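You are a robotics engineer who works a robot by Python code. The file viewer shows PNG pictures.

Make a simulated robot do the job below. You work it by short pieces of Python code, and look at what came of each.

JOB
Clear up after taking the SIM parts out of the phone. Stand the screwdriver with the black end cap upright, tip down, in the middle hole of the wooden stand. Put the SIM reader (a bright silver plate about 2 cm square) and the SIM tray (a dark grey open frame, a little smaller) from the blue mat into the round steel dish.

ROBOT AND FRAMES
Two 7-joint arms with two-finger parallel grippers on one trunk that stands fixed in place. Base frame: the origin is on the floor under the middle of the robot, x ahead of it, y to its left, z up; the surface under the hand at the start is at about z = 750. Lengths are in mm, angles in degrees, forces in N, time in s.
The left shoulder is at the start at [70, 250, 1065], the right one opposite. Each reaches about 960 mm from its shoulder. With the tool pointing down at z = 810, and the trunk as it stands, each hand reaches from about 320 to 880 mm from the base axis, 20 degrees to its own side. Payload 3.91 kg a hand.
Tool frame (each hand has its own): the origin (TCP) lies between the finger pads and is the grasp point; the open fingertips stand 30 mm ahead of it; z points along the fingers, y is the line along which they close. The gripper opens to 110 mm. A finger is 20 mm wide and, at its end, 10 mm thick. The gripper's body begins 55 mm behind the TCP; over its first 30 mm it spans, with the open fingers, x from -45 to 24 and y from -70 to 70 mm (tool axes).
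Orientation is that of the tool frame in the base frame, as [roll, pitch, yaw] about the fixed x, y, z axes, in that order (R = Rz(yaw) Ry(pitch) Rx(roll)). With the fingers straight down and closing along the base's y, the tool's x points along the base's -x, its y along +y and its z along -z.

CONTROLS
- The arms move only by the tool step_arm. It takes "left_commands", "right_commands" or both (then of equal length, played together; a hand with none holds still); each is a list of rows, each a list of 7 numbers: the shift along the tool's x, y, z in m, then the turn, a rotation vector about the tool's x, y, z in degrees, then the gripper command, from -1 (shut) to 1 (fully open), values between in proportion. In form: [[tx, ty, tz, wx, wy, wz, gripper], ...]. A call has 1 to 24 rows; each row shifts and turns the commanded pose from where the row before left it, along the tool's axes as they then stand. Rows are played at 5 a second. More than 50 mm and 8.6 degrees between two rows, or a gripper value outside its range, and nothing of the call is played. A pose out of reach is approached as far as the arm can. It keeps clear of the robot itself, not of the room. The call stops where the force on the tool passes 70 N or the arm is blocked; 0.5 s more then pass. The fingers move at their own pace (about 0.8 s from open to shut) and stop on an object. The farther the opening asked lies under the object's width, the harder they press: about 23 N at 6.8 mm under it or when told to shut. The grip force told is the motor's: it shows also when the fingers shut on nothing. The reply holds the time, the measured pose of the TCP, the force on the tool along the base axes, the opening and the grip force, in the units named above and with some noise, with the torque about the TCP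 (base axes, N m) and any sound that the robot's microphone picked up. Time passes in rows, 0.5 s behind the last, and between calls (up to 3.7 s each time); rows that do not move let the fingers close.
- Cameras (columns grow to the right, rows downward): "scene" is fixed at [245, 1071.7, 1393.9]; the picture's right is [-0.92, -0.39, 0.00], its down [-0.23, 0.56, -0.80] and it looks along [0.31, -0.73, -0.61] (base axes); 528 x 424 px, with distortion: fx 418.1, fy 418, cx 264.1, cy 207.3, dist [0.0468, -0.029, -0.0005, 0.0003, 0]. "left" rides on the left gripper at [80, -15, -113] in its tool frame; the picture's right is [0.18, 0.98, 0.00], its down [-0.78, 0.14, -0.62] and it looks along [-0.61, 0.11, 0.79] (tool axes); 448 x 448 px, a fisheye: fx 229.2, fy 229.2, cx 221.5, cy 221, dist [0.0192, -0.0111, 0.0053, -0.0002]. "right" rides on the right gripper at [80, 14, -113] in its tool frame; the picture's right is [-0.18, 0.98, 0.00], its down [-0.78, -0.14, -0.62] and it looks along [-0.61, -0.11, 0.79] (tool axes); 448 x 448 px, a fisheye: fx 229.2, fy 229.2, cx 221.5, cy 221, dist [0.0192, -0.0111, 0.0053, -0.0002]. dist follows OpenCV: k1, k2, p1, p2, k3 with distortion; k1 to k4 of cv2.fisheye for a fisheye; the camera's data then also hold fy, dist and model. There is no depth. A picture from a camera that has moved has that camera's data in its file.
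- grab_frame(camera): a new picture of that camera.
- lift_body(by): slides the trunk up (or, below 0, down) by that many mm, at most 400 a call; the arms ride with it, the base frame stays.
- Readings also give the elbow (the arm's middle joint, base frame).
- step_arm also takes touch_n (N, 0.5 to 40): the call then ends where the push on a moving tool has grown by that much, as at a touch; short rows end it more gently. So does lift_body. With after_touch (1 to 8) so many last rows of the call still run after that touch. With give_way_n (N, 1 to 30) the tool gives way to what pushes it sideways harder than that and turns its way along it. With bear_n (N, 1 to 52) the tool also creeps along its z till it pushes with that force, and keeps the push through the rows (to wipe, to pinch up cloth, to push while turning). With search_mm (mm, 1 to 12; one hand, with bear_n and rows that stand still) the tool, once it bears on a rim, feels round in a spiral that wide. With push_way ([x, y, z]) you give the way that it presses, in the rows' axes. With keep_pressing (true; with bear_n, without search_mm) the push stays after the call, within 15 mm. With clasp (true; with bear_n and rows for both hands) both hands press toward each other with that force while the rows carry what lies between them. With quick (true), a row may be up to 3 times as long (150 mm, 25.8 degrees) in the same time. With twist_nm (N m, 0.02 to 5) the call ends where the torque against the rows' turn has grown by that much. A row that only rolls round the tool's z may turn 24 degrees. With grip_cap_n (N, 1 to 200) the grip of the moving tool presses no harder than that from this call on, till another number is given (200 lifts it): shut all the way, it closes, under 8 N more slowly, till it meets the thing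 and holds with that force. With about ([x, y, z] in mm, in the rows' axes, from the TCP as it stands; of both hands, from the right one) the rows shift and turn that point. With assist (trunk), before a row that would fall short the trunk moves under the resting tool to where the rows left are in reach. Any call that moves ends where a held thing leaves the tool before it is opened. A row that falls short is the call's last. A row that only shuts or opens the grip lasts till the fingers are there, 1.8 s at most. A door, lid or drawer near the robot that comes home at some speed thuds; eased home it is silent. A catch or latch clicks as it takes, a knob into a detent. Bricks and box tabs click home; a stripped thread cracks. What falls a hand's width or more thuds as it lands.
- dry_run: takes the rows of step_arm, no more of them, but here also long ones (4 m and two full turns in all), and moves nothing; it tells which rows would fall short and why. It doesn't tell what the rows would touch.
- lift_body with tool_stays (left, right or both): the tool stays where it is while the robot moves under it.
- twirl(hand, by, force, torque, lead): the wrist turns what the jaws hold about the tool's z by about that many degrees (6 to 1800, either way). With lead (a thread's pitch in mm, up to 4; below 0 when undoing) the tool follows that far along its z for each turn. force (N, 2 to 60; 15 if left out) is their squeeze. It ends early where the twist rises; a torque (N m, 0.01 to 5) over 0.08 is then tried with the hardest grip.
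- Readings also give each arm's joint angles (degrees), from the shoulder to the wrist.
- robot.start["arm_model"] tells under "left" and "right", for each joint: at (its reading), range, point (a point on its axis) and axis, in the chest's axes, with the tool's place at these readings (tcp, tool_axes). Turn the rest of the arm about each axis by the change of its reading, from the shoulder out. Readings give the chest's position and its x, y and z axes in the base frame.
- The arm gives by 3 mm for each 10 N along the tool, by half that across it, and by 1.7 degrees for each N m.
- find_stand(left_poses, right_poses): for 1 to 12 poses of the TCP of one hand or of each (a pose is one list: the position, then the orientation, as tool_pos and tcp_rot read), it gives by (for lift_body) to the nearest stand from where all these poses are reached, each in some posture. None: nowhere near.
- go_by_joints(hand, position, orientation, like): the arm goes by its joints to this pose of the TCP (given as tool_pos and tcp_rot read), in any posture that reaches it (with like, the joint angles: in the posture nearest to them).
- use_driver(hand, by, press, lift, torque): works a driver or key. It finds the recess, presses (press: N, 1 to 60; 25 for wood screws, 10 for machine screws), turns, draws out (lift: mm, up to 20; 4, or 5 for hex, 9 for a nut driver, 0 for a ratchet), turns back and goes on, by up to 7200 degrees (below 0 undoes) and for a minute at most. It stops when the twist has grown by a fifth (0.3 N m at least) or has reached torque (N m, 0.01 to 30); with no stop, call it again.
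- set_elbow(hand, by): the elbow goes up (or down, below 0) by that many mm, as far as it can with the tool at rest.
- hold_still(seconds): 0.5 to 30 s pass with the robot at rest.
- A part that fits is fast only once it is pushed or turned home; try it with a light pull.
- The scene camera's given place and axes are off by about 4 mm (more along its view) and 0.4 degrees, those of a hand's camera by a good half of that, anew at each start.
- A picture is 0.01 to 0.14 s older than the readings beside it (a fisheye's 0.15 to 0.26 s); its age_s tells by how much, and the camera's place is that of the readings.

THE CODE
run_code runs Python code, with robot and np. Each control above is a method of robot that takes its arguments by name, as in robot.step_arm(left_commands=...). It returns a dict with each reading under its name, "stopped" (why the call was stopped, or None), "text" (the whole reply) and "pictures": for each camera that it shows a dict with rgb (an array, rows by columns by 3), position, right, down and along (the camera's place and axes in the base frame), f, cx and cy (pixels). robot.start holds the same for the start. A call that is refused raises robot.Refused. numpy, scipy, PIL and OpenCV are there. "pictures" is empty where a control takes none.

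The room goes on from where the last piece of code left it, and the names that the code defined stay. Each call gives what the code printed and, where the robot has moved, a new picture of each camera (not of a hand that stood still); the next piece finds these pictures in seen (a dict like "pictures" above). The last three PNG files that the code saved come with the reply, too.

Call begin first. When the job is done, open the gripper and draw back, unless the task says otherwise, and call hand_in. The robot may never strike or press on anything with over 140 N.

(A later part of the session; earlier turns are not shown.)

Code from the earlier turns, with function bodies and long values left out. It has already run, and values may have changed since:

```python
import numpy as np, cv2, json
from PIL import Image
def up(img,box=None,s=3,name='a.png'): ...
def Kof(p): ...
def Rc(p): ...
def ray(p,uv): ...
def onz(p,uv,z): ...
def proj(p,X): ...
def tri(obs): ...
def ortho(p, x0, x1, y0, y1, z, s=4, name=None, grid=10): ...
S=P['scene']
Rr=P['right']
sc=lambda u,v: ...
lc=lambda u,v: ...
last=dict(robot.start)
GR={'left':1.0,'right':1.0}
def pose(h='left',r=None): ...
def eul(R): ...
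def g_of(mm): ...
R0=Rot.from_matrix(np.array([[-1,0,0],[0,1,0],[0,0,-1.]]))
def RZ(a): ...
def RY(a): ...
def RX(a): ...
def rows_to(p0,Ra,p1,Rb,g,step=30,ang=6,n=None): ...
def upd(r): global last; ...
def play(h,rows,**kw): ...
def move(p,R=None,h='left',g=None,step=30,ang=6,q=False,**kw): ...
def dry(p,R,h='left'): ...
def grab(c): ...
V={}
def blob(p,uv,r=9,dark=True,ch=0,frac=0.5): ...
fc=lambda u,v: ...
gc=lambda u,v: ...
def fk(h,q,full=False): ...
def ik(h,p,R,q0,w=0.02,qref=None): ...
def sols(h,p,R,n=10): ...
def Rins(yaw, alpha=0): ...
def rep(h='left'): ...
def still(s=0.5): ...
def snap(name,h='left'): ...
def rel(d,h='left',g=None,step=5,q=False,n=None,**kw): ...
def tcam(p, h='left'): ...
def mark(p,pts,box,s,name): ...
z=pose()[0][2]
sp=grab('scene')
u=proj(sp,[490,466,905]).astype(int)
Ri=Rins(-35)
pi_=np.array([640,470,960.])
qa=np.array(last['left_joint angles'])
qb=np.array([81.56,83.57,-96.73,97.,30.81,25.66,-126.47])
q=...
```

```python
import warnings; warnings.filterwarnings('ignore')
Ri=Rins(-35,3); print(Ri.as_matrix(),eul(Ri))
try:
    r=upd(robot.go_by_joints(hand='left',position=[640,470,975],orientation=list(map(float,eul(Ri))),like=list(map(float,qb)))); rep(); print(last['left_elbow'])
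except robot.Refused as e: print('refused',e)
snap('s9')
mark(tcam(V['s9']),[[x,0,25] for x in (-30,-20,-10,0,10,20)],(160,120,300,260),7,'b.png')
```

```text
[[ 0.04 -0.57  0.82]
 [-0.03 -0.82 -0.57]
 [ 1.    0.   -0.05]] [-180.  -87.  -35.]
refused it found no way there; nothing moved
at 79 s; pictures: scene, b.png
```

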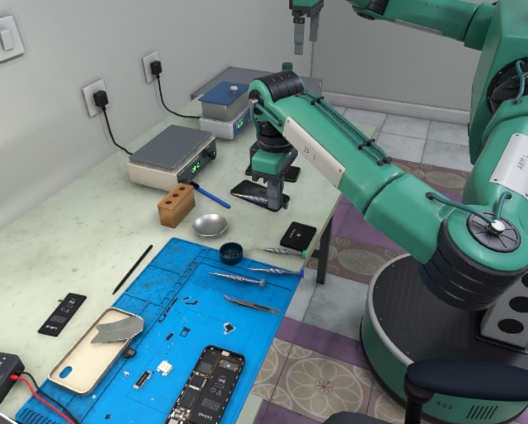

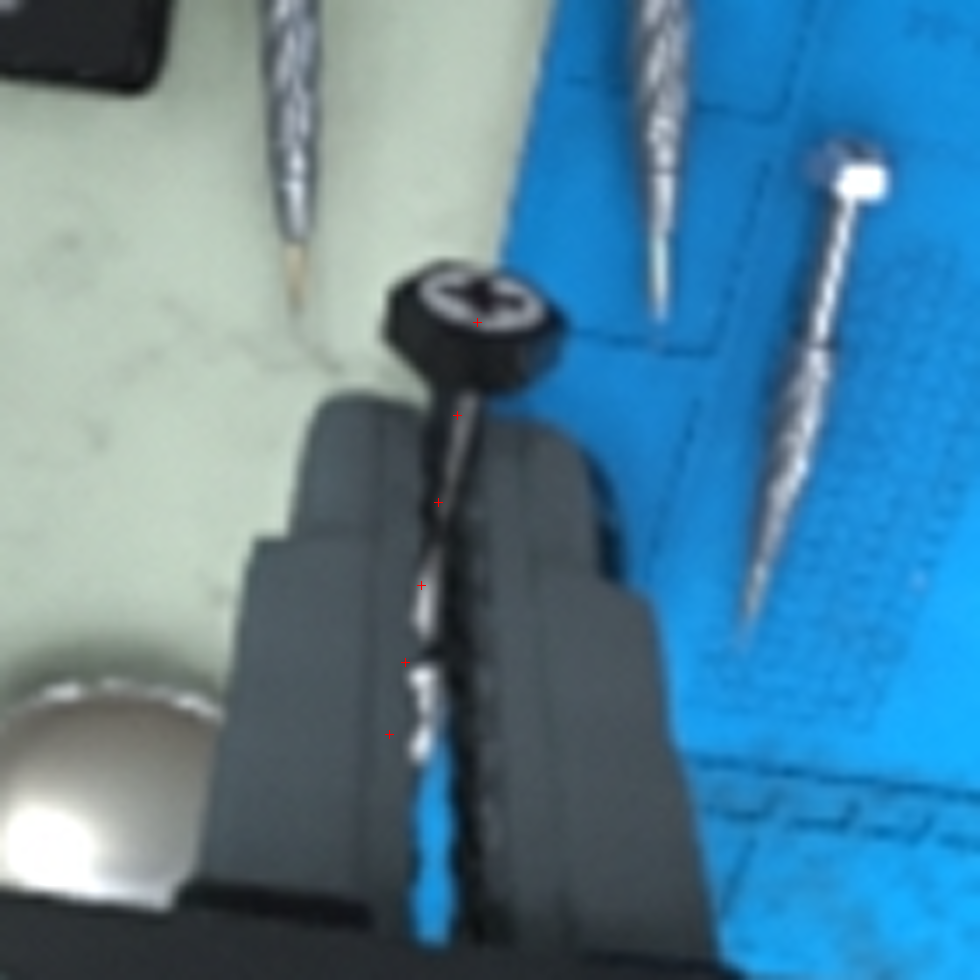

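```python
qb2,e,m=ik('left',np.array([640,470,975.]),Ri,qb,qref=qb); print(qb2,e)
def path_rows(h,qa,qb,n,lift=0):
    p0,Ra=pose(h); pm,Rm=fk(h,qa); off=p0-pm; rows=[]; P_=[]
    for t in np.linspace(0,1,n+1)[1:]:
        p1,Rb=fk(h,qa+(qb-qa)*t); p1=p1+off*(1-t)+[0,0,lift*np.sin(np.pi*t)]
        rows+=rows_to(p0,Ra,p1,Rb,GR[h],n=1); p0,Ra=p1,Rb
    return rows
qa=np.array(last['left_joint angles'])
rows=path_rows('left',qa,qb2,24,20)
A=np.array(rows); print(np.linalg.norm(A[:,:3],axis=1).max(),np.linalg.norm(A[:,3:6],axis=1).max())
print(robot.dry_run(left_commands=rows)['text'])
```

```text
[  86.69   84.3   -98.67   97.91   19.19   22.74 -113.98] 0.01224898280457884
0.0196524758151002 9.84007935821762
every row is in reach
at 79 s; pictures: scene
```

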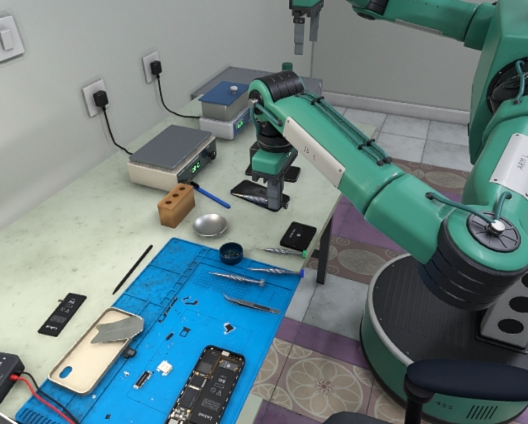

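```python
rows=path_rows('left',qa,qb2,40,20)
r=play('left',rows[:20]); rep(); print(last['left_elbow'])
if not r['stopped'] and 'out of reach' not in r['text']:
    d=robot.dry_run(left_commands=rows[20:])['text']; print(d)
    if 'every row' in d:
        r=play('left',rows[20:]); rep(); print(last['left_elbow'])
snap('s9'); print(pose()[1].as_matrix())
mark(tcam(V['s9']),[[x,0,25] for x in (-30,-20,-10,0,10,20)],(160,120,300,260),7,'b.png')
```

```text
left pos [652.8, 516.0, 974.9] rot [122.3, 7.7, 95.8] F [1.0, -0.2, -1.4] gap 4.8 gf 23.2 q [53.2, 80.4, -48.2, 106.7, 55.8, -45.3, -44.9] stop None
[145.0, 642.9, 1035.6]
every row is in reach
left pos [641.4, 468.3, 977.4] rot [175.0, -87.4, -29.9] F [-0.3, 1.0, -0.2] gap 4.8 gf 23.0 q [66.0, 84.4, -77.4, 98.5, 16.5, 22.3, -112.9] stop None
[124.5, 647.7, 1062.1]
[[ 0.04 -0.57  0.82]
 [-0.02 -0.82 -0.57]
 [ 1.    0.   -0.05]]
at 91 s; pictures: scene, left, b.png
```

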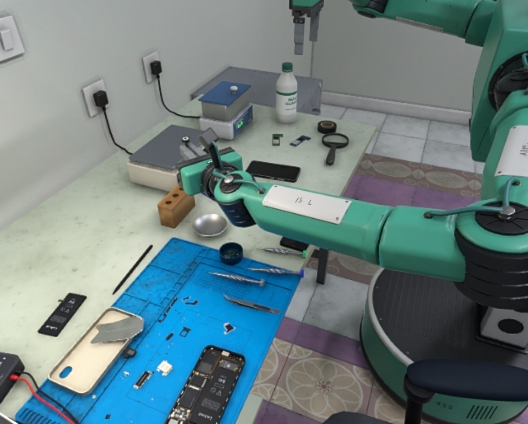

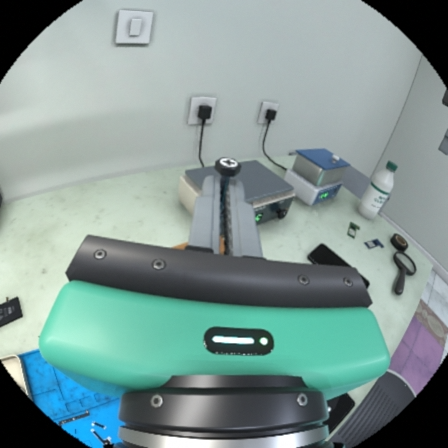

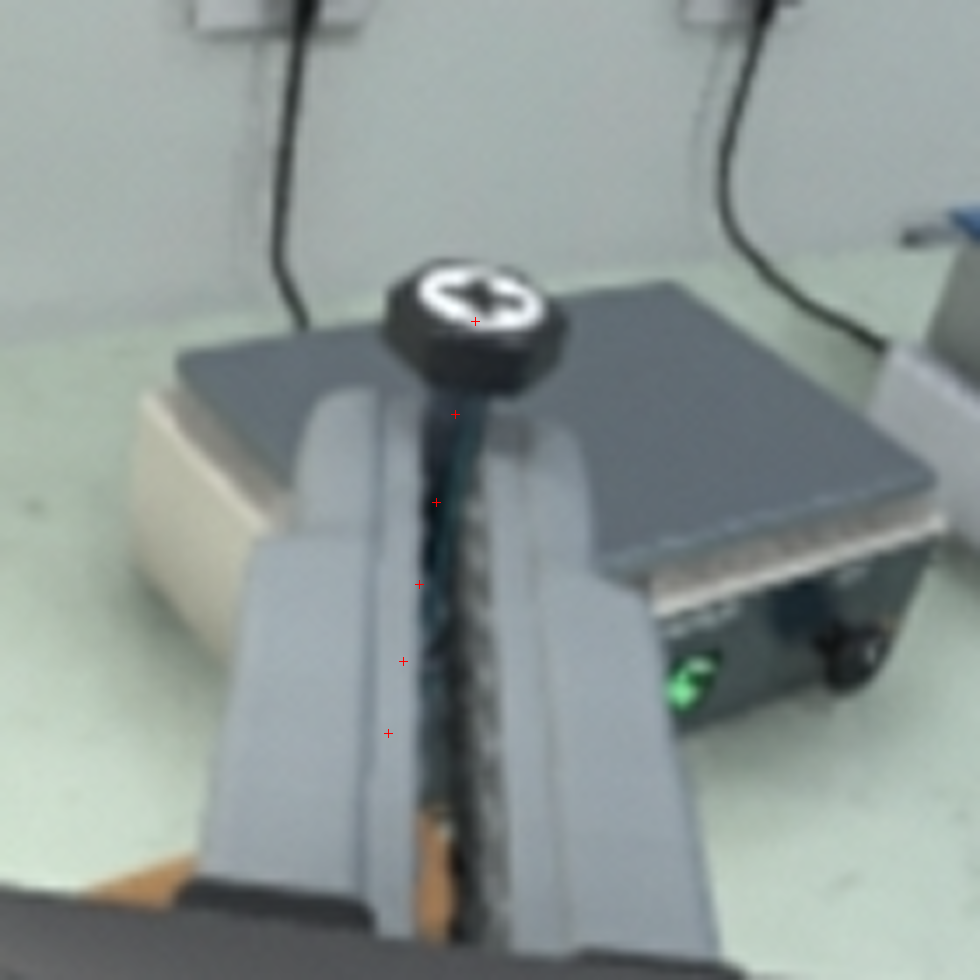

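```python
Rv=RZ(72)*RY(-50)*R0
hole=np.array([744,404.4,812.])
dv=RZ(72).apply([1,0,0])
pv=np.r_[(hole-150*dv)[:2],905]
print(pv, 'cam',pv+Rv.apply([80,14,-113]))
dry(pv,Rv,'right')
qr=np.array(last['right_joint angles'])
q,e,m=ik('right',pv,Rv,qr); print(q,e,m,fk('right',q,True)[3])
```

```text
[697.65 261.74 905.  ] cam [641.69 134.84 916.35]
every row is in reach
[ 78.25  -5.38 -77.65  58.17  84.07 -45.97 -14.6 ] 0.0026125309812846495 17.6151261890497 [ 459.95 -191.99 1001.07]
at 91 s; pictures: scene
```

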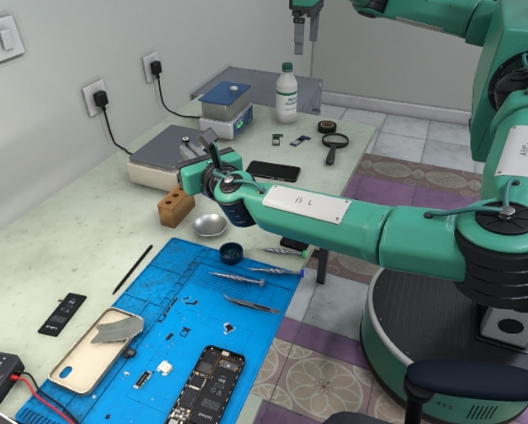

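```python
print('bottle',tri([(S,(287,66)),(Rr,(122,205))]))
move(pv+[-10,-20,60],Rv,h='right',step=25,ang=5)
move(pv,Rv,h='right',step=15)
tipT=np.array([-93,0,29.5])
def tcp_for(tip,R): return np.array(tip,float)-R.apply(tipT)
dry(tcp_for([744,404.4,850],Ri),Ri)
move(tcp_for([744,404.4,875],Ri),Ri,step=15)
move(tcp_for([744,404.4,845],Ri),Ri,step=10)
snap('r1','right'); V['r1']['lp']=pose()
u=proj(V['r1'],[744,404,870]).astype(int); print(u)
p0,Ra=pose()
mark(V['r1'],[hole,p0+Ra.apply(tipT),p0+Ra.apply([22,0,23.5])],(u[0]-70,u[1]-80,u[0]+70,u[1]+80),6,'a.png')
```

```text
bottle (array([ 654.82, -154.74,  944.72]), [array([7.8, 3.8]), array([ 7. , 16.5])])
right pos [686.4, 242.3, 965.3] rot [180.0, 49.8, -108.0] F [-0.2, 0.5, -0.3] gap 110.1 gf 0.1 q [80.7, -1.8, -71.6, 66.0, 80.5, -53.4, -9.2] stop None
right pos [697.8, 258.6, 906.2] rot [179.9, 50.0, -108.1] F [-0.1, 0.1, 0.6] gap 110.1 gf 0.1 q [76.5, -5.2, -72.3, 60.1, 79.2, -49.7, -13.6] stop None
every row is in reach
left pos [723.2, 419.1, 968.5] rot [178.6, -87.0, -33.7] F [0.0, 0.6, 0.5] gap 4.8 gf 22.6 q [74.5, 71.7, -81.9, 90.5, 7.5, 16.7, -103.9] stop None
left pos [724.4, 416.8, 940.4] rot [178.4, -87.0, -33.4] F [0.8, 0.1, -1.4] gap 4.8 gf 23.0 q [67.5, 70.6, -77.0, 89.4, 10.4, 17.4, -109.5] stop None
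[231 192]
at 101 s; pictures: scene, right, left, a.png
```

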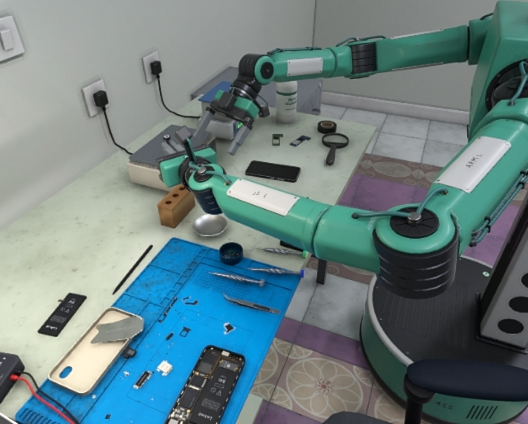

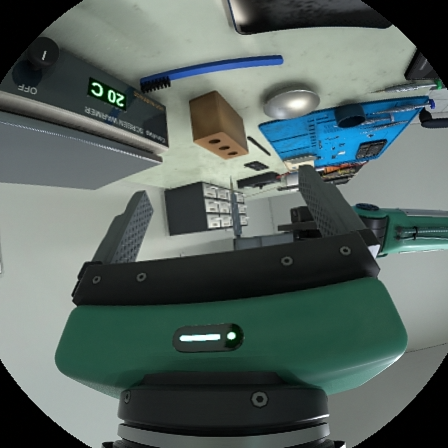

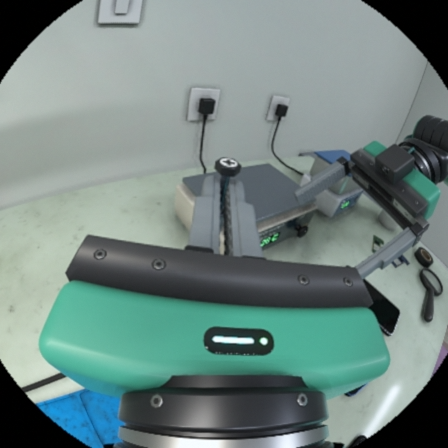

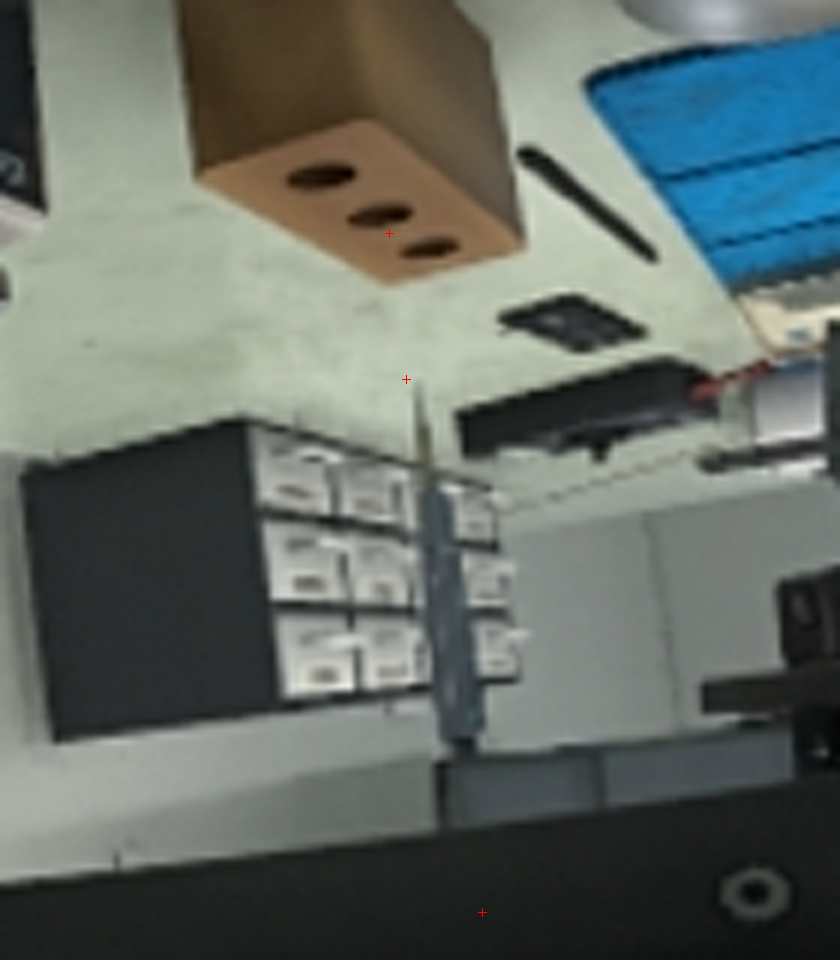

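```python
def vplane(p,c,w=40,z0=790,z1=960,s=6,name=None,lines=True):
    d=np.array(c[:2])-p['position'][:2]; d/=np.linalg.norm(d); e=np.array([d[1],-d[0],0])
    us=-w+(np.arange(int(2*w*s))+.5)/s; zs=z1-(np.arange(int((z1-z0)*s))+.5)/s
    ZZ,UU=np.meshgrid(zs,us,indexing='ij')
    X=np.array([c[0],c[1],0])+UU.reshape(-1,1)*e+ZZ.reshape(-1,1)*np.array([0,0,1.])
    uv=proj(p,X).reshape(*ZZ.shape,2).astype(np.float32)
    im=cv2.remap(p['rgb'],uv[...,0],uv[...,1],cv2.INTER_CUBIC)
    for z in range(int(np.ceil(z0/10)*10),z1,10):
        r=int((z1-z)*s); cv2.putText(im,str(z),(2,r+4),0,0.4,(255,0,0),1)
        for u in(-10,0,10): cv2.circle(im,(int((u+w)*s),r),1,(255,0,255),-1)
    if name: Image.fromarray(im).save(name)
    return im,e
im,e=vplane(V['r1'],hole); print('right dir',e, 'tool z',Ri.apply([0,0,1]))
sp=grab('scene'); im2,e2=vplane(sp,hole); print(e2)
Image.fromarray(np.hstack([im,im2])).save('a.png')
p0,Ra=pose(); print(p0+Ra.apply(tipT),Ra.as_matrix())
```

```text
right dir [ 0.94 -0.35  0.  ] tool z [ 0.82 -0.57 -0.05]
[-0.8 -0.6  0. ]
[744.39 402.62 846.28] [[ 0.04 -0.57  0.82]
 [-0.03 -0.82 -0.57]
 [ 1.    0.   -0.05]]
at 101 s; pictures: a.png
```

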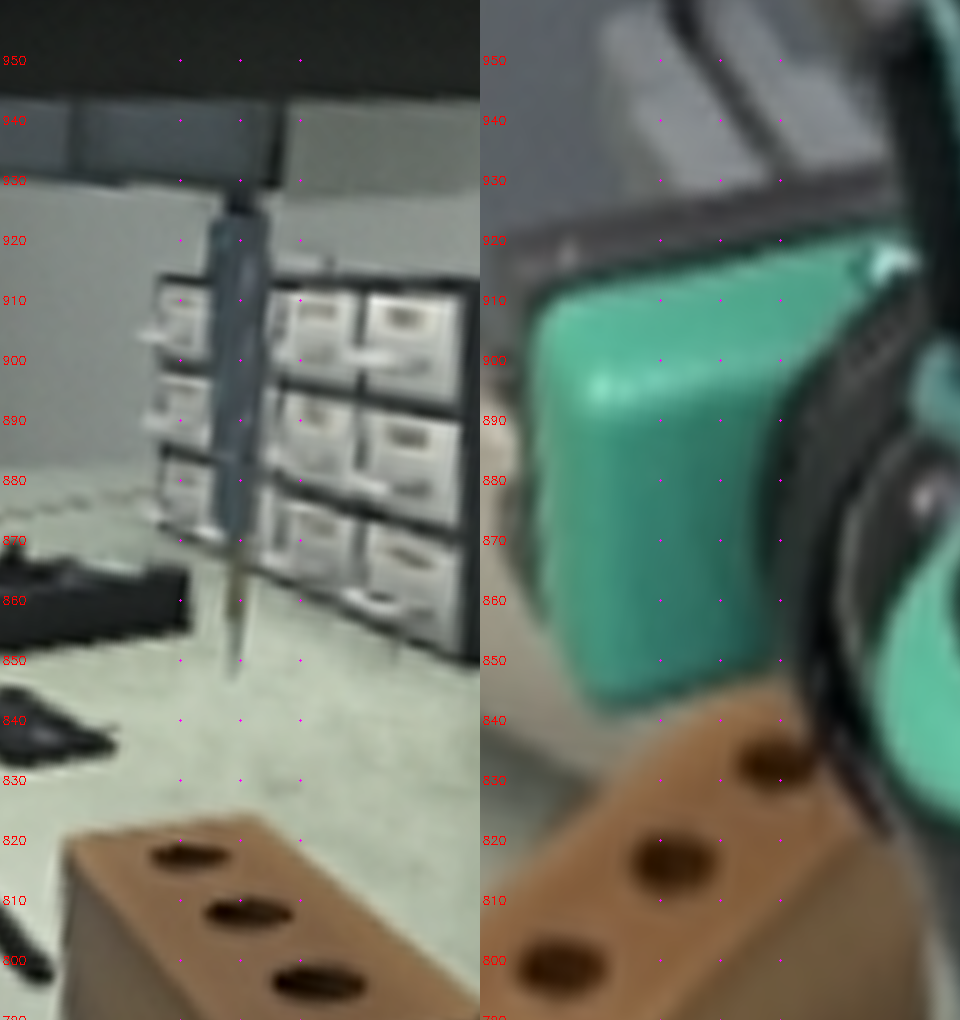

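```python
Ri=Rins(-35,2.3)
aim=np.array([744.4,402.6])+2.3*np.array([.94,-.35])+1.5*np.array([.35,.94]); print(aim)
move(tcp_for([*aim,822],Ri),Ri,step=5); still()
r=move(tcp_for([*aim,803],Ri),Ri,step=2,touch_n=2.5)
snap('l2'); snap('r2','right')
p0,Ra=pose(); print(p0+Ra.apply(tipT))
vplane(V['r2'],hole,z0=780,z1=940,name='a.png')
```

```text
[747.09 403.21]
left pos [726.9, 418.3, 916.6] rot [-178.0, -87.7, -37.2] F [-0.4, 0.5, -0.6] gap 4.8 gf 23.3 q [61.5, 69.1, -72.5, 87.4, 12.9, 19.0, -114.5] stop None
left pos [724.6, 419.2, 895.3] rot [-177.5, -87.6, -37.5] F [-0.2, 0.3, -0.3] gap 4.8 gf 22.9 q [57.7, 68.2, -70.0, 86.6, 14.1, 19.6, -117.5] stop None
[745.81 404.8  801.19]
at 106 s; pictures: scene, left, a.png
```

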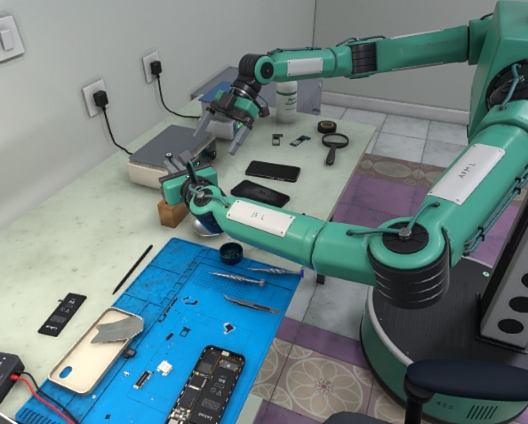

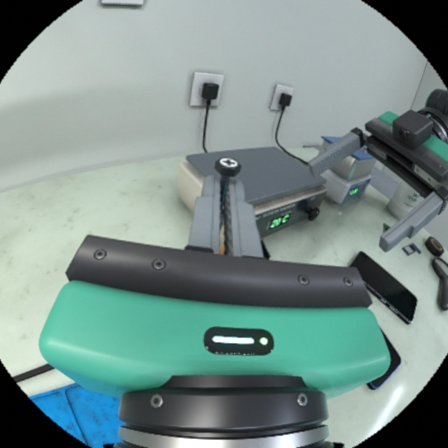

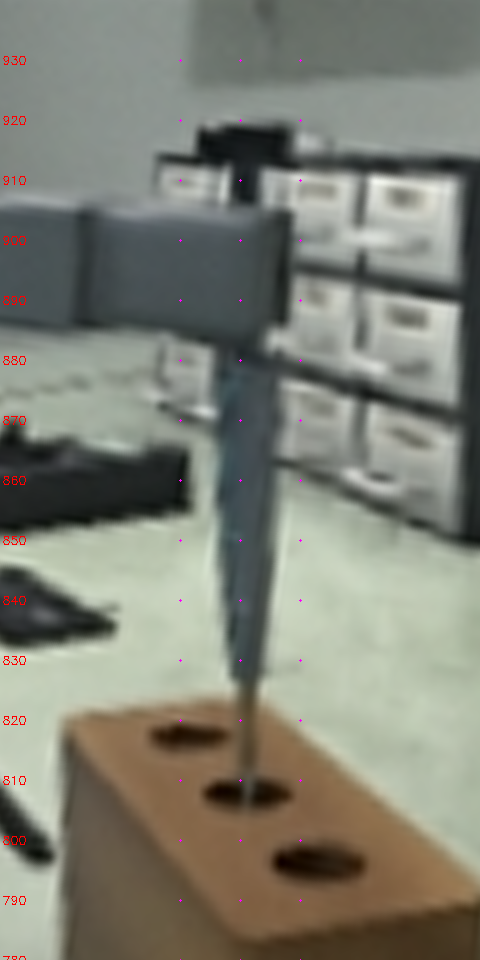

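```python
r=rel([0,0,-25],step=2,touch_n=2.0); still(); print(last['left_mean force'])
if not r['stopped']:
    r=rel([0,0,-24],step=1,touch_n=2.0)
snap('l3'); rep(); print(last['left_mean force']); snap('r3','right')
p0,Ra=pose(); print(p0+Ra.apply(tipT))
vplane(V['r3'],hole,z0=750,z1=910,name='a.png')
```

```text
left pos [725.1, 418.7, 871.4] rot [-177.9, -87.7, -37.2] F [-0.2, -0.3, -0.9] gap 4.8 gf 23.3 q [54.5, 66.8, -68.7, 84.8, 16.7, 20.9, -121.8] stop None
[0.4, -0.33, 0.04]
STOPPED stopped in row 24 (left hand): the force on the tool changed by as much as was asked; the commanded pose now lies on the row's line, as far along as the tool got
left pos [725.0, 419.3, 849.2] rot [-179.1, -87.8, -36.0] F [-0.1, -1.4, 1.9] gap 4.8 gf 22.8 q [51.1, 65.5, -66.7, 83.1, 17.4, 22.4, -124.3] stop stopped in row 24 (left hand): the force on the tool changed by as much as was asked; the commanded pose now lies on the row's line, as far along as the tool got
left pos [725.5, 419.1, 849.4] rot [-177.9, -87.6, -37.0] F [-1.6, 0.0, -0.1] gap 4.8 gf 23.2 q [51.3, 65.6, -66.8, 83.2, 17.2, 22.1, -124.1] stop None
[0.25, 0.12, 1.01]
[746.83 404.29 755.64]
at 117 s; pictures: scene, left, a.png
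```

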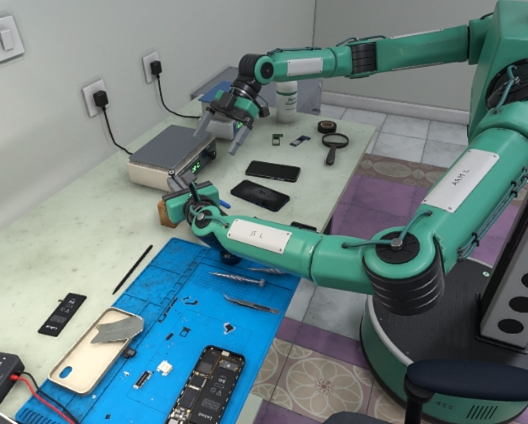

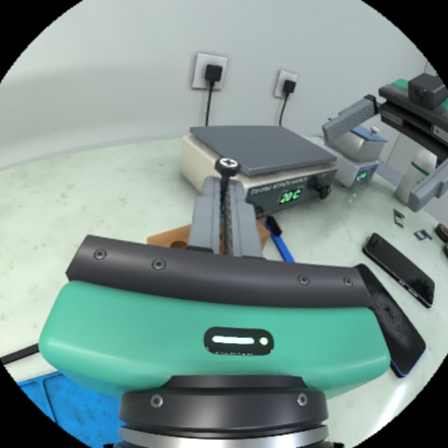

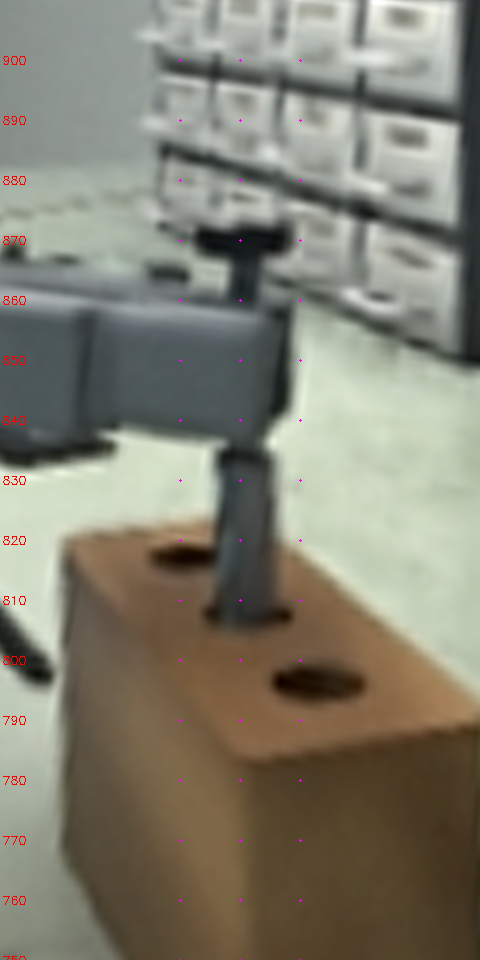

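```python
print(last['left_ft_torque'])
rows=[[0,0,0,0,0,0,g_of(w)] for w in (4,6,8,10,13,16,20,26,32,32)]
GR['left']=g_of(32); play('left',rows); rep()
snap('r4','right'); a,_=vplane(V['r4'],hole,z0=750,z1=910)
zt=Ri.apply([0,0,1]); 
rel(-45*zt+[0,0,6],step=5,touch_n=4)
rel(-15*zt+[0,0,70],step=12)
snap('l5'); snap('r5','right'); b,_=vplane(V['r5'],hole,z0=750,z1=910)
Image.fromarray(np.hstack([a,b])).save('a.png')
```

```text
[0.01, 0.02, 0.01]
left pos [725.4, 418.9, 849.1] rot [177.4, -87.8, -32.5] F [0.5, 0.1, -0.6] gap 32.1 gf 0.0 q [51.1, 65.5, -66.6, 83.1, 17.3, 22.3, -124.0] stop None
left pos [687.3, 443.4, 858.6] rot [177.3, -87.9, -32.4] F [0.2, -0.4, 0.1] gap 32.1 gf 0.1 q [46.5, 71.5, -63.4, 87.9, 19.7, 23.9, -125.4] stop None
left pos [674.5, 453.6, 929.2] rot [178.7, -87.9, -33.7] F [-0.1, -1.3, 0.2] gap 32.1 gf 0.0 q [54.3, 77.4, -65.9, 93.4, 13.3, 21.4, -113.7] stop None
at 126 s; pictures: scene, left, a.png
```

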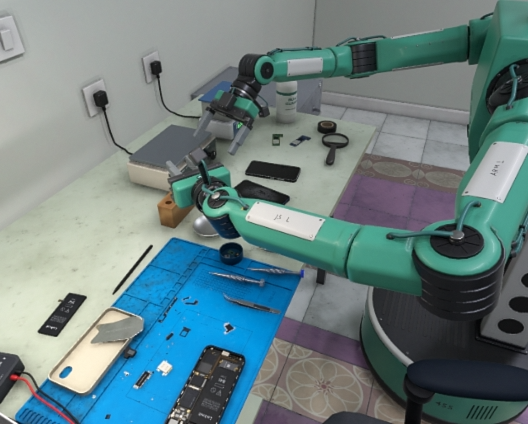

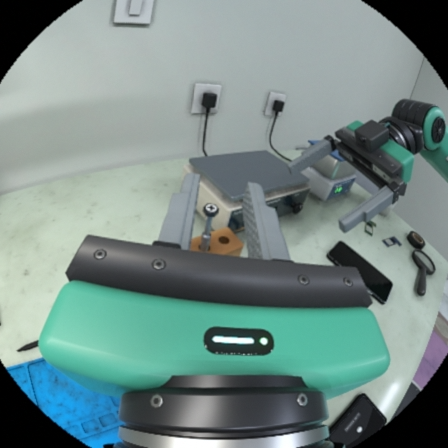

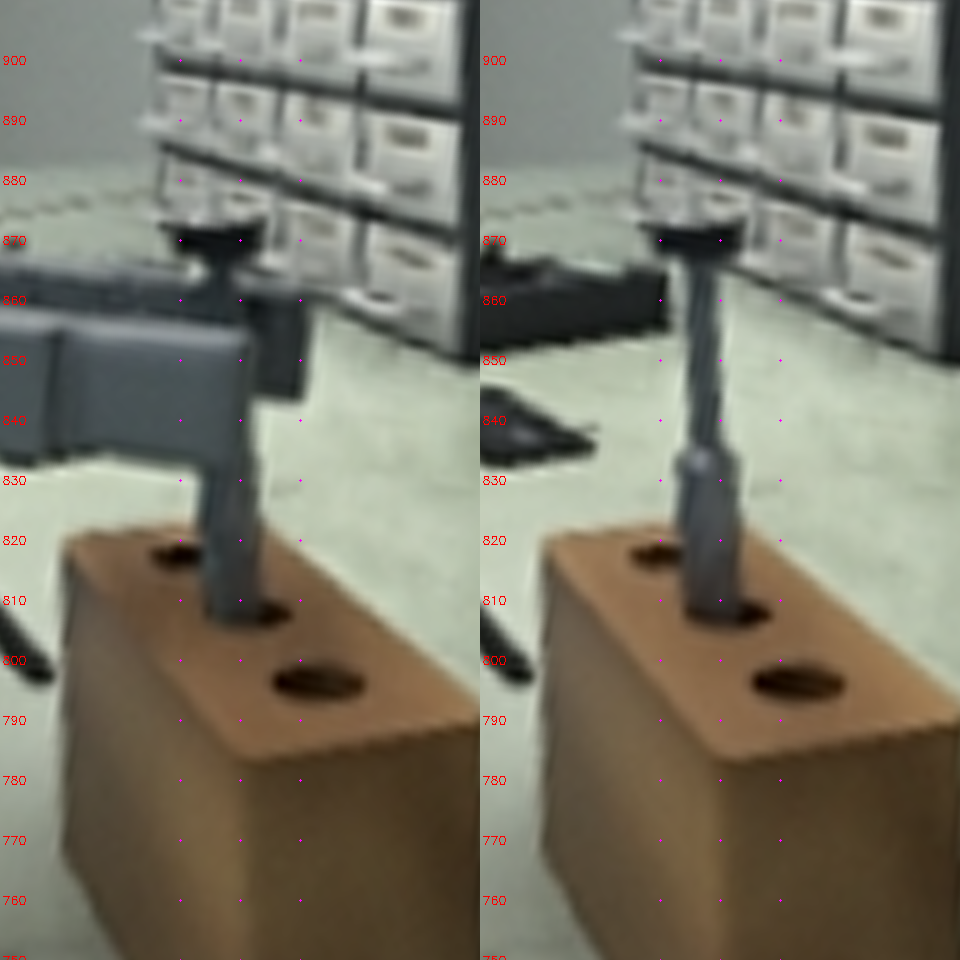

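```python
move(pv+[-50,-110,40],Rv,h='right',step=20)
move([630,480,985],Ri,step=15)
qa2=np.array(last['left_joint angles'])
qd,e,m=ik('left',np.array([510,600,930.]),R0,np.array([61.1,79.9,-49.3,105,90.4,-103.0,15]),qref=np.array([61.1,79.9,-55.3,105,90.4,-103.0,15])); print(qd,e,m)
for t in np.linspace(0,1,7):
    p_,R_=fk('left',qa2+(qd-qa2)*t); print(p_,R_.apply([0,0,1]))
rows=path_rows('left',qa2,qd,24,15); print(robot.dry_run(left_commands=rows)['text'])
```

```text
right pos [646.3, 150.6, 944.0] rot [-179.9, 50.1, -108.1] F [0.6, 0.2, 0.1] gap 110.1 gf 0.1 q [76.2, 12.8, -70.9, 86.7, 77.2, -54.6, -2.7] stop None
left pos [630.0, 479.7, 985.5] rot [178.6, -87.8, -33.6] F [-0.2, 0.4, -0.2] gap 32.1 gf 0.0 q [56.5, 86.4, -65.3, 99.4, 10.9, 22.9, -106.5] stop None
[  64.82   80.53  -52.77   92.26   86.36 -102.45   10.02] 0.002054475329261495 12.553760874657584
[628.93 478.88 986.3 ] [ 0.82 -0.57 -0.04]
[ 666.48  542.99 1000.78] [ 0.97 -0.24 -0.07]
[675.5  600.91 991.56] [ 0.97  0.05 -0.23]
[658.86 637.27 965.85] [ 0.85  0.23 -0.47]
[621.72 645.18 937.58] [ 0.63  0.26 -0.73]
[570.04 628.45 922.01] [ 0.33  0.16 -0.93]
[510. 600. 930.] [ 0.  0. -1.]
every row is in reach
at 129 s; pictures: scene, right, left
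```

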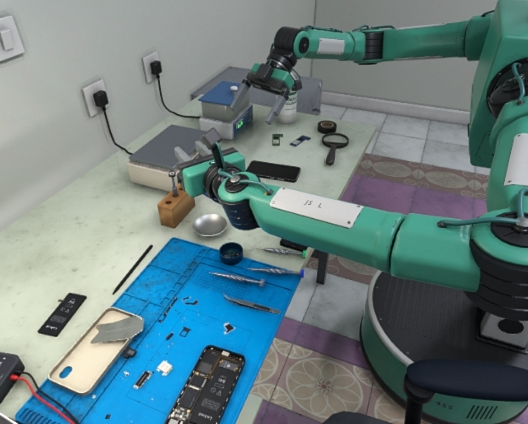

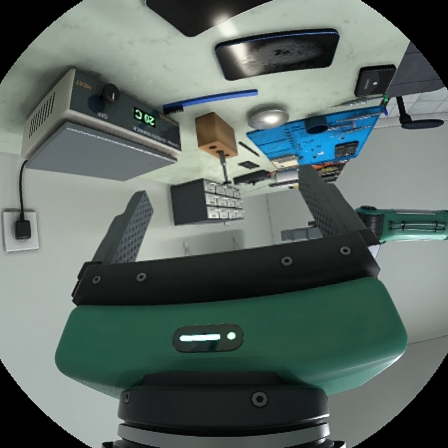

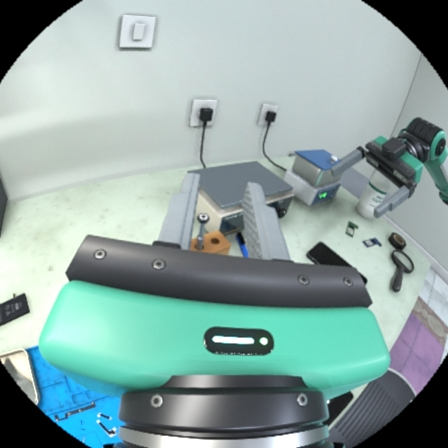

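```python
rows=path_rows('left',qa2,qd,36,15)
r=play('left',rows); rep()
GR['left']=g_of(60)
move([580,750,850],R0,step=25); snap('p0')
move([585,765,805],R0,step=15); snap('p1')
def cal(p):
    c=dict(p); c['position']=0.5*(p['position']+p['tp']+p['tR'].apply([80,-15,-113]))+p['tR'].apply([0,0,2.5]); return c
ortho(cal(V['p1']),515,590,735,815,754.5,12,'a.png',10)
ortho(cal(V['p1']),515,590,665,745,754.5,12,'b.png',10)
```

```text
left pos [507.8, 598.8, 928.5] rot [179.8, 0.3, -179.9] F [0.5, -0.3, 0.1] gap 32.1 gf 0.1 q [69.1, 81.7, -58.4, 93.5, 87.3, -100.7, 10.7] stop None
left pos [581.4, 749.2, 849.2] rot [-179.7, -0.2, -179.8] F [-0.2, 0.8, 0.2] gap 59.7 gf 0.0 q [69.1, 66.9, -58.8, 50.8, 76.5, -93.9, -18.7] stop None
left pos [585.6, 765.8, 805.2] rot [-179.7, -0.2, -180.0] F [0.6, -0.1, 0.7] gap 59.7 gf 0.0 q [66.8, 64.3, -58.2, 44.4, 75.7, -90.2, -22.6] stop None
at 141 s; pictures: scene, left, a.png, b.png
```

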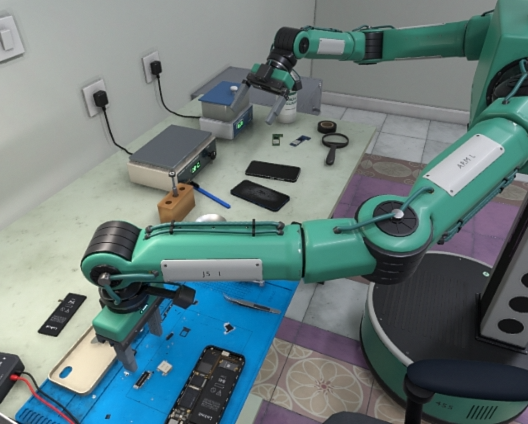

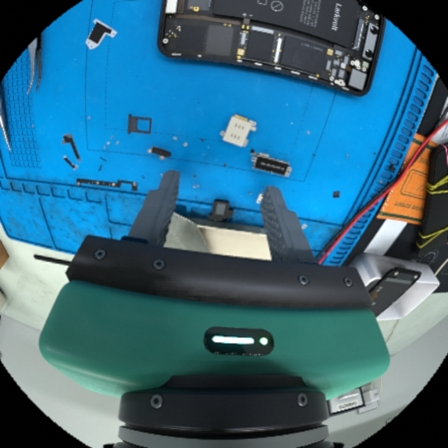

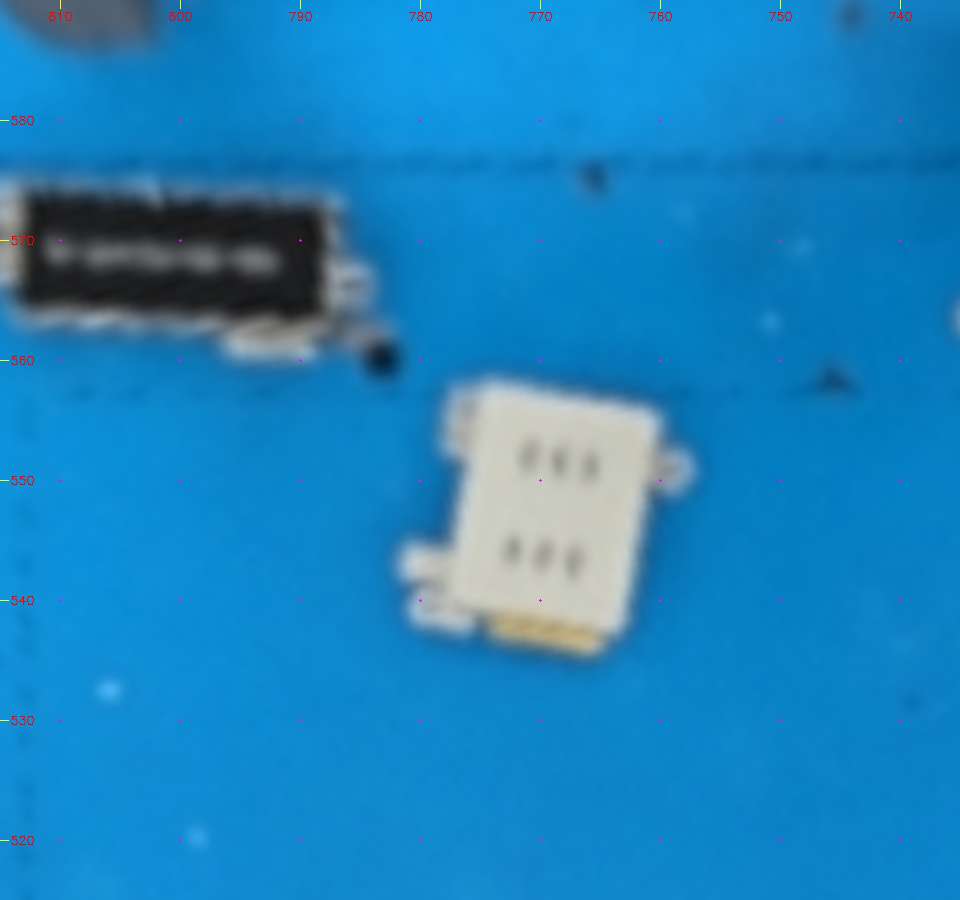

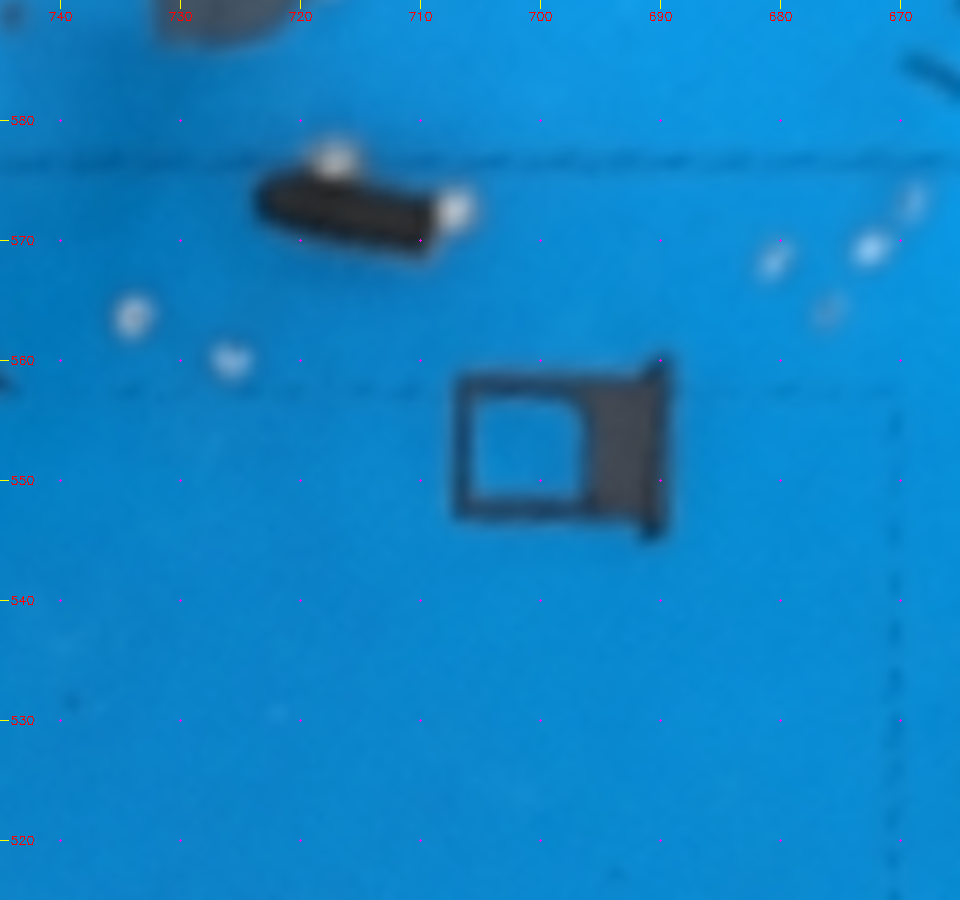

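```python
Rg=RZ(81)*R0
move([560,765,830],R0,step=15,q=True)
dry([547,768.7,830],Rg)
move([547,768.7,830],Rg,g=g_of(28)); snap('p2')
move([547,768.7,794],Rg,step=6); snap('p3')
a=ortho(cal(V['p2']),515,590,735,800,754.5,8,None,10); b=ortho(cal(V['p3']),515,590,735,800,754.5,8,None,10)
Image.fromarray(np.hstack([a,b])).save('a.png')
def ctool(p):
    c=tcam(p); c['position']=c['position']+[0,0,2.5]; return c
zz=pose()[0][2]-754.5
mark(ctool(V['p3']),[[x,y,30] for x in(-10,10) for y in(-14,14)]+[[0,0,zz],[0,10.5,zz],[0,-10.5,zz]],(165,130,285,240),8,'b.png')
```

```text
every row is in reach
left pos [549.2, 767.4, 829.6] rot [180.0, 0.2, -99.1] F [0.2, 0.1, 0.1] gap 28.1 gf 0.0 q [63.7, 71.6, -55.8, 54.8, 78.0, -92.3, 61.6] stop None
left pos [545.8, 770.6, 793.6] rot [-179.9, -0.5, -98.7] F [-0.6, -0.1, -0.1] gap 28.1 gf 0.0 q [59.7, 71.0, -55.6, 53.5, 79.6, -88.5, 61.0] stop None
at 149 s; pictures: scene, left, a.png, b.png
```

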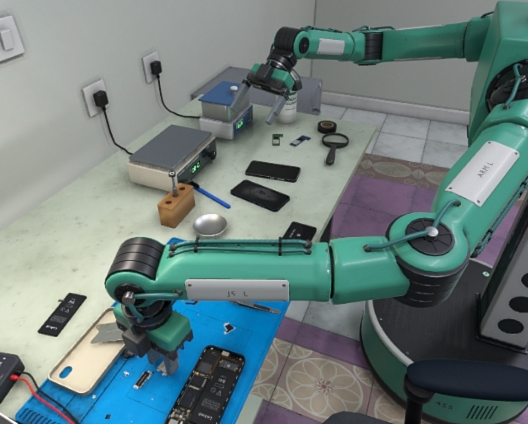

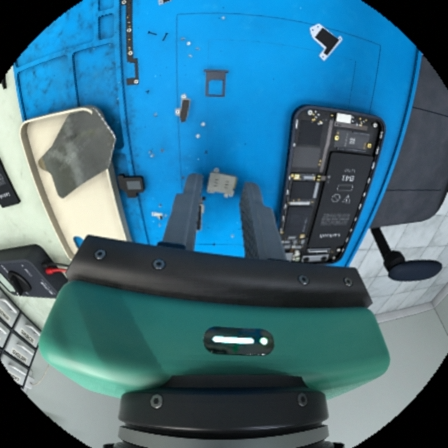

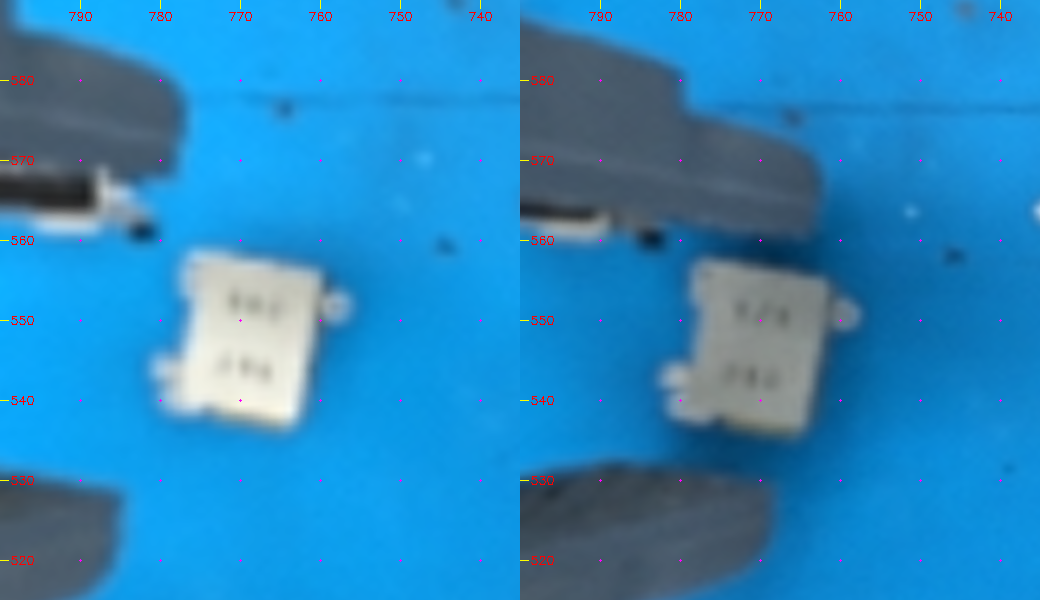

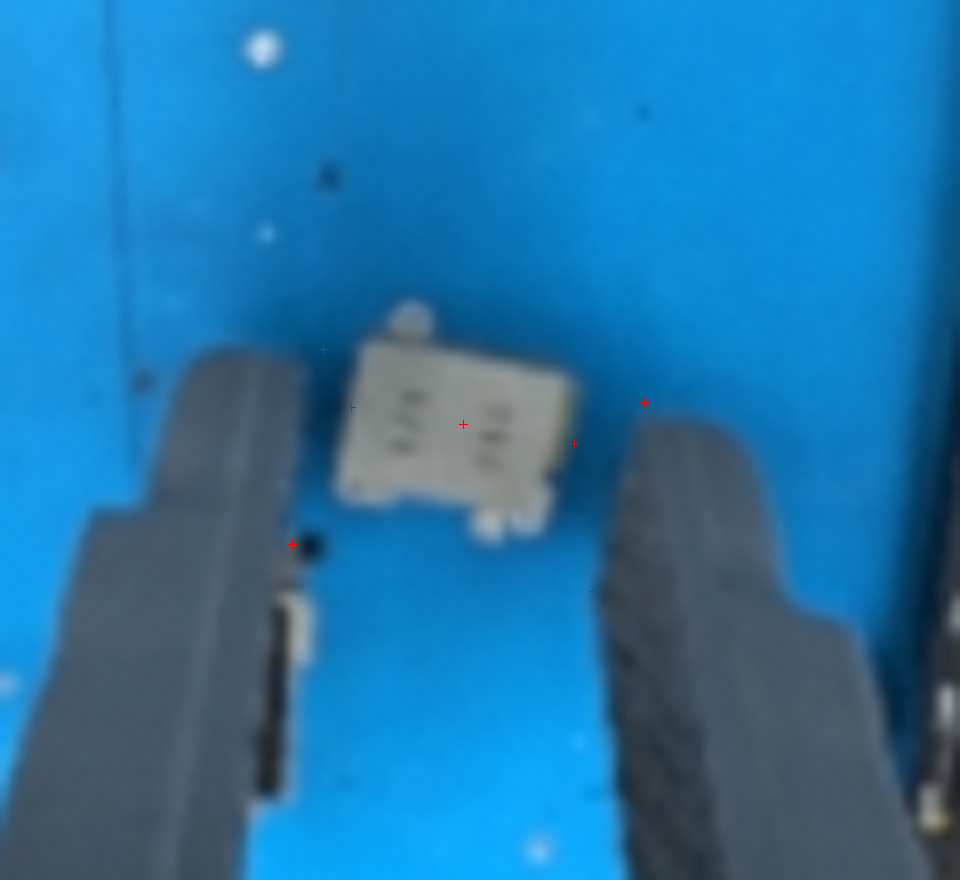

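```python
rel([0,0,-6],step=1.5,touch_n=3); still()
r=rel([0,0,-7],step=0.5,touch_n=2.5); still(); rep(); print(last['left_mean force'])
snap('p4')
mark(ctool(V['p4']),[[x,y,30] for x in(-10,10) for y in(-14,14)],(165,130,285,240),8,'a.png')
```

```text
left pos [546.4, 770.1, 787.1] rot [-179.9, -0.5, -98.7] F [-0.2, 0.2, -0.1] gap 28.1 gf 0.1 q [59.2, 70.8, -55.6, 53.3, 79.7, -87.9, 61.0] stop None
STOPPED stopped in row 13 (left hand): the force on the tool changed by as much as was asked; the commanded pose now lies on the row's line, as far along as the tool got
left pos [547.1, 771.7, 783.0] rot [-179.7, -0.3, -98.7] F [0.0, 0.6, 1.2] gap 28.1 gf 0.1 q [58.8, 70.5, -55.5, 52.7, 79.5, -87.4, 60.7] stop stopped in row 13 (left hand): the force on the tool changed by as much as was asked; the commanded pose now lies on the row's line, as far along as the tool got
left pos [546.1, 769.8, 783.0] rot [-179.8, -0.4, -98.8] F [0.2, 0.6, 0.8] gap 28.1 gf 0.1 q [58.7, 70.6, -55.5, 53.1, 79.7, -87.5, 60.9] stop None
[0.38, 0.98, 0.71]
at 155 s; pictures: scene, left, a.png
```

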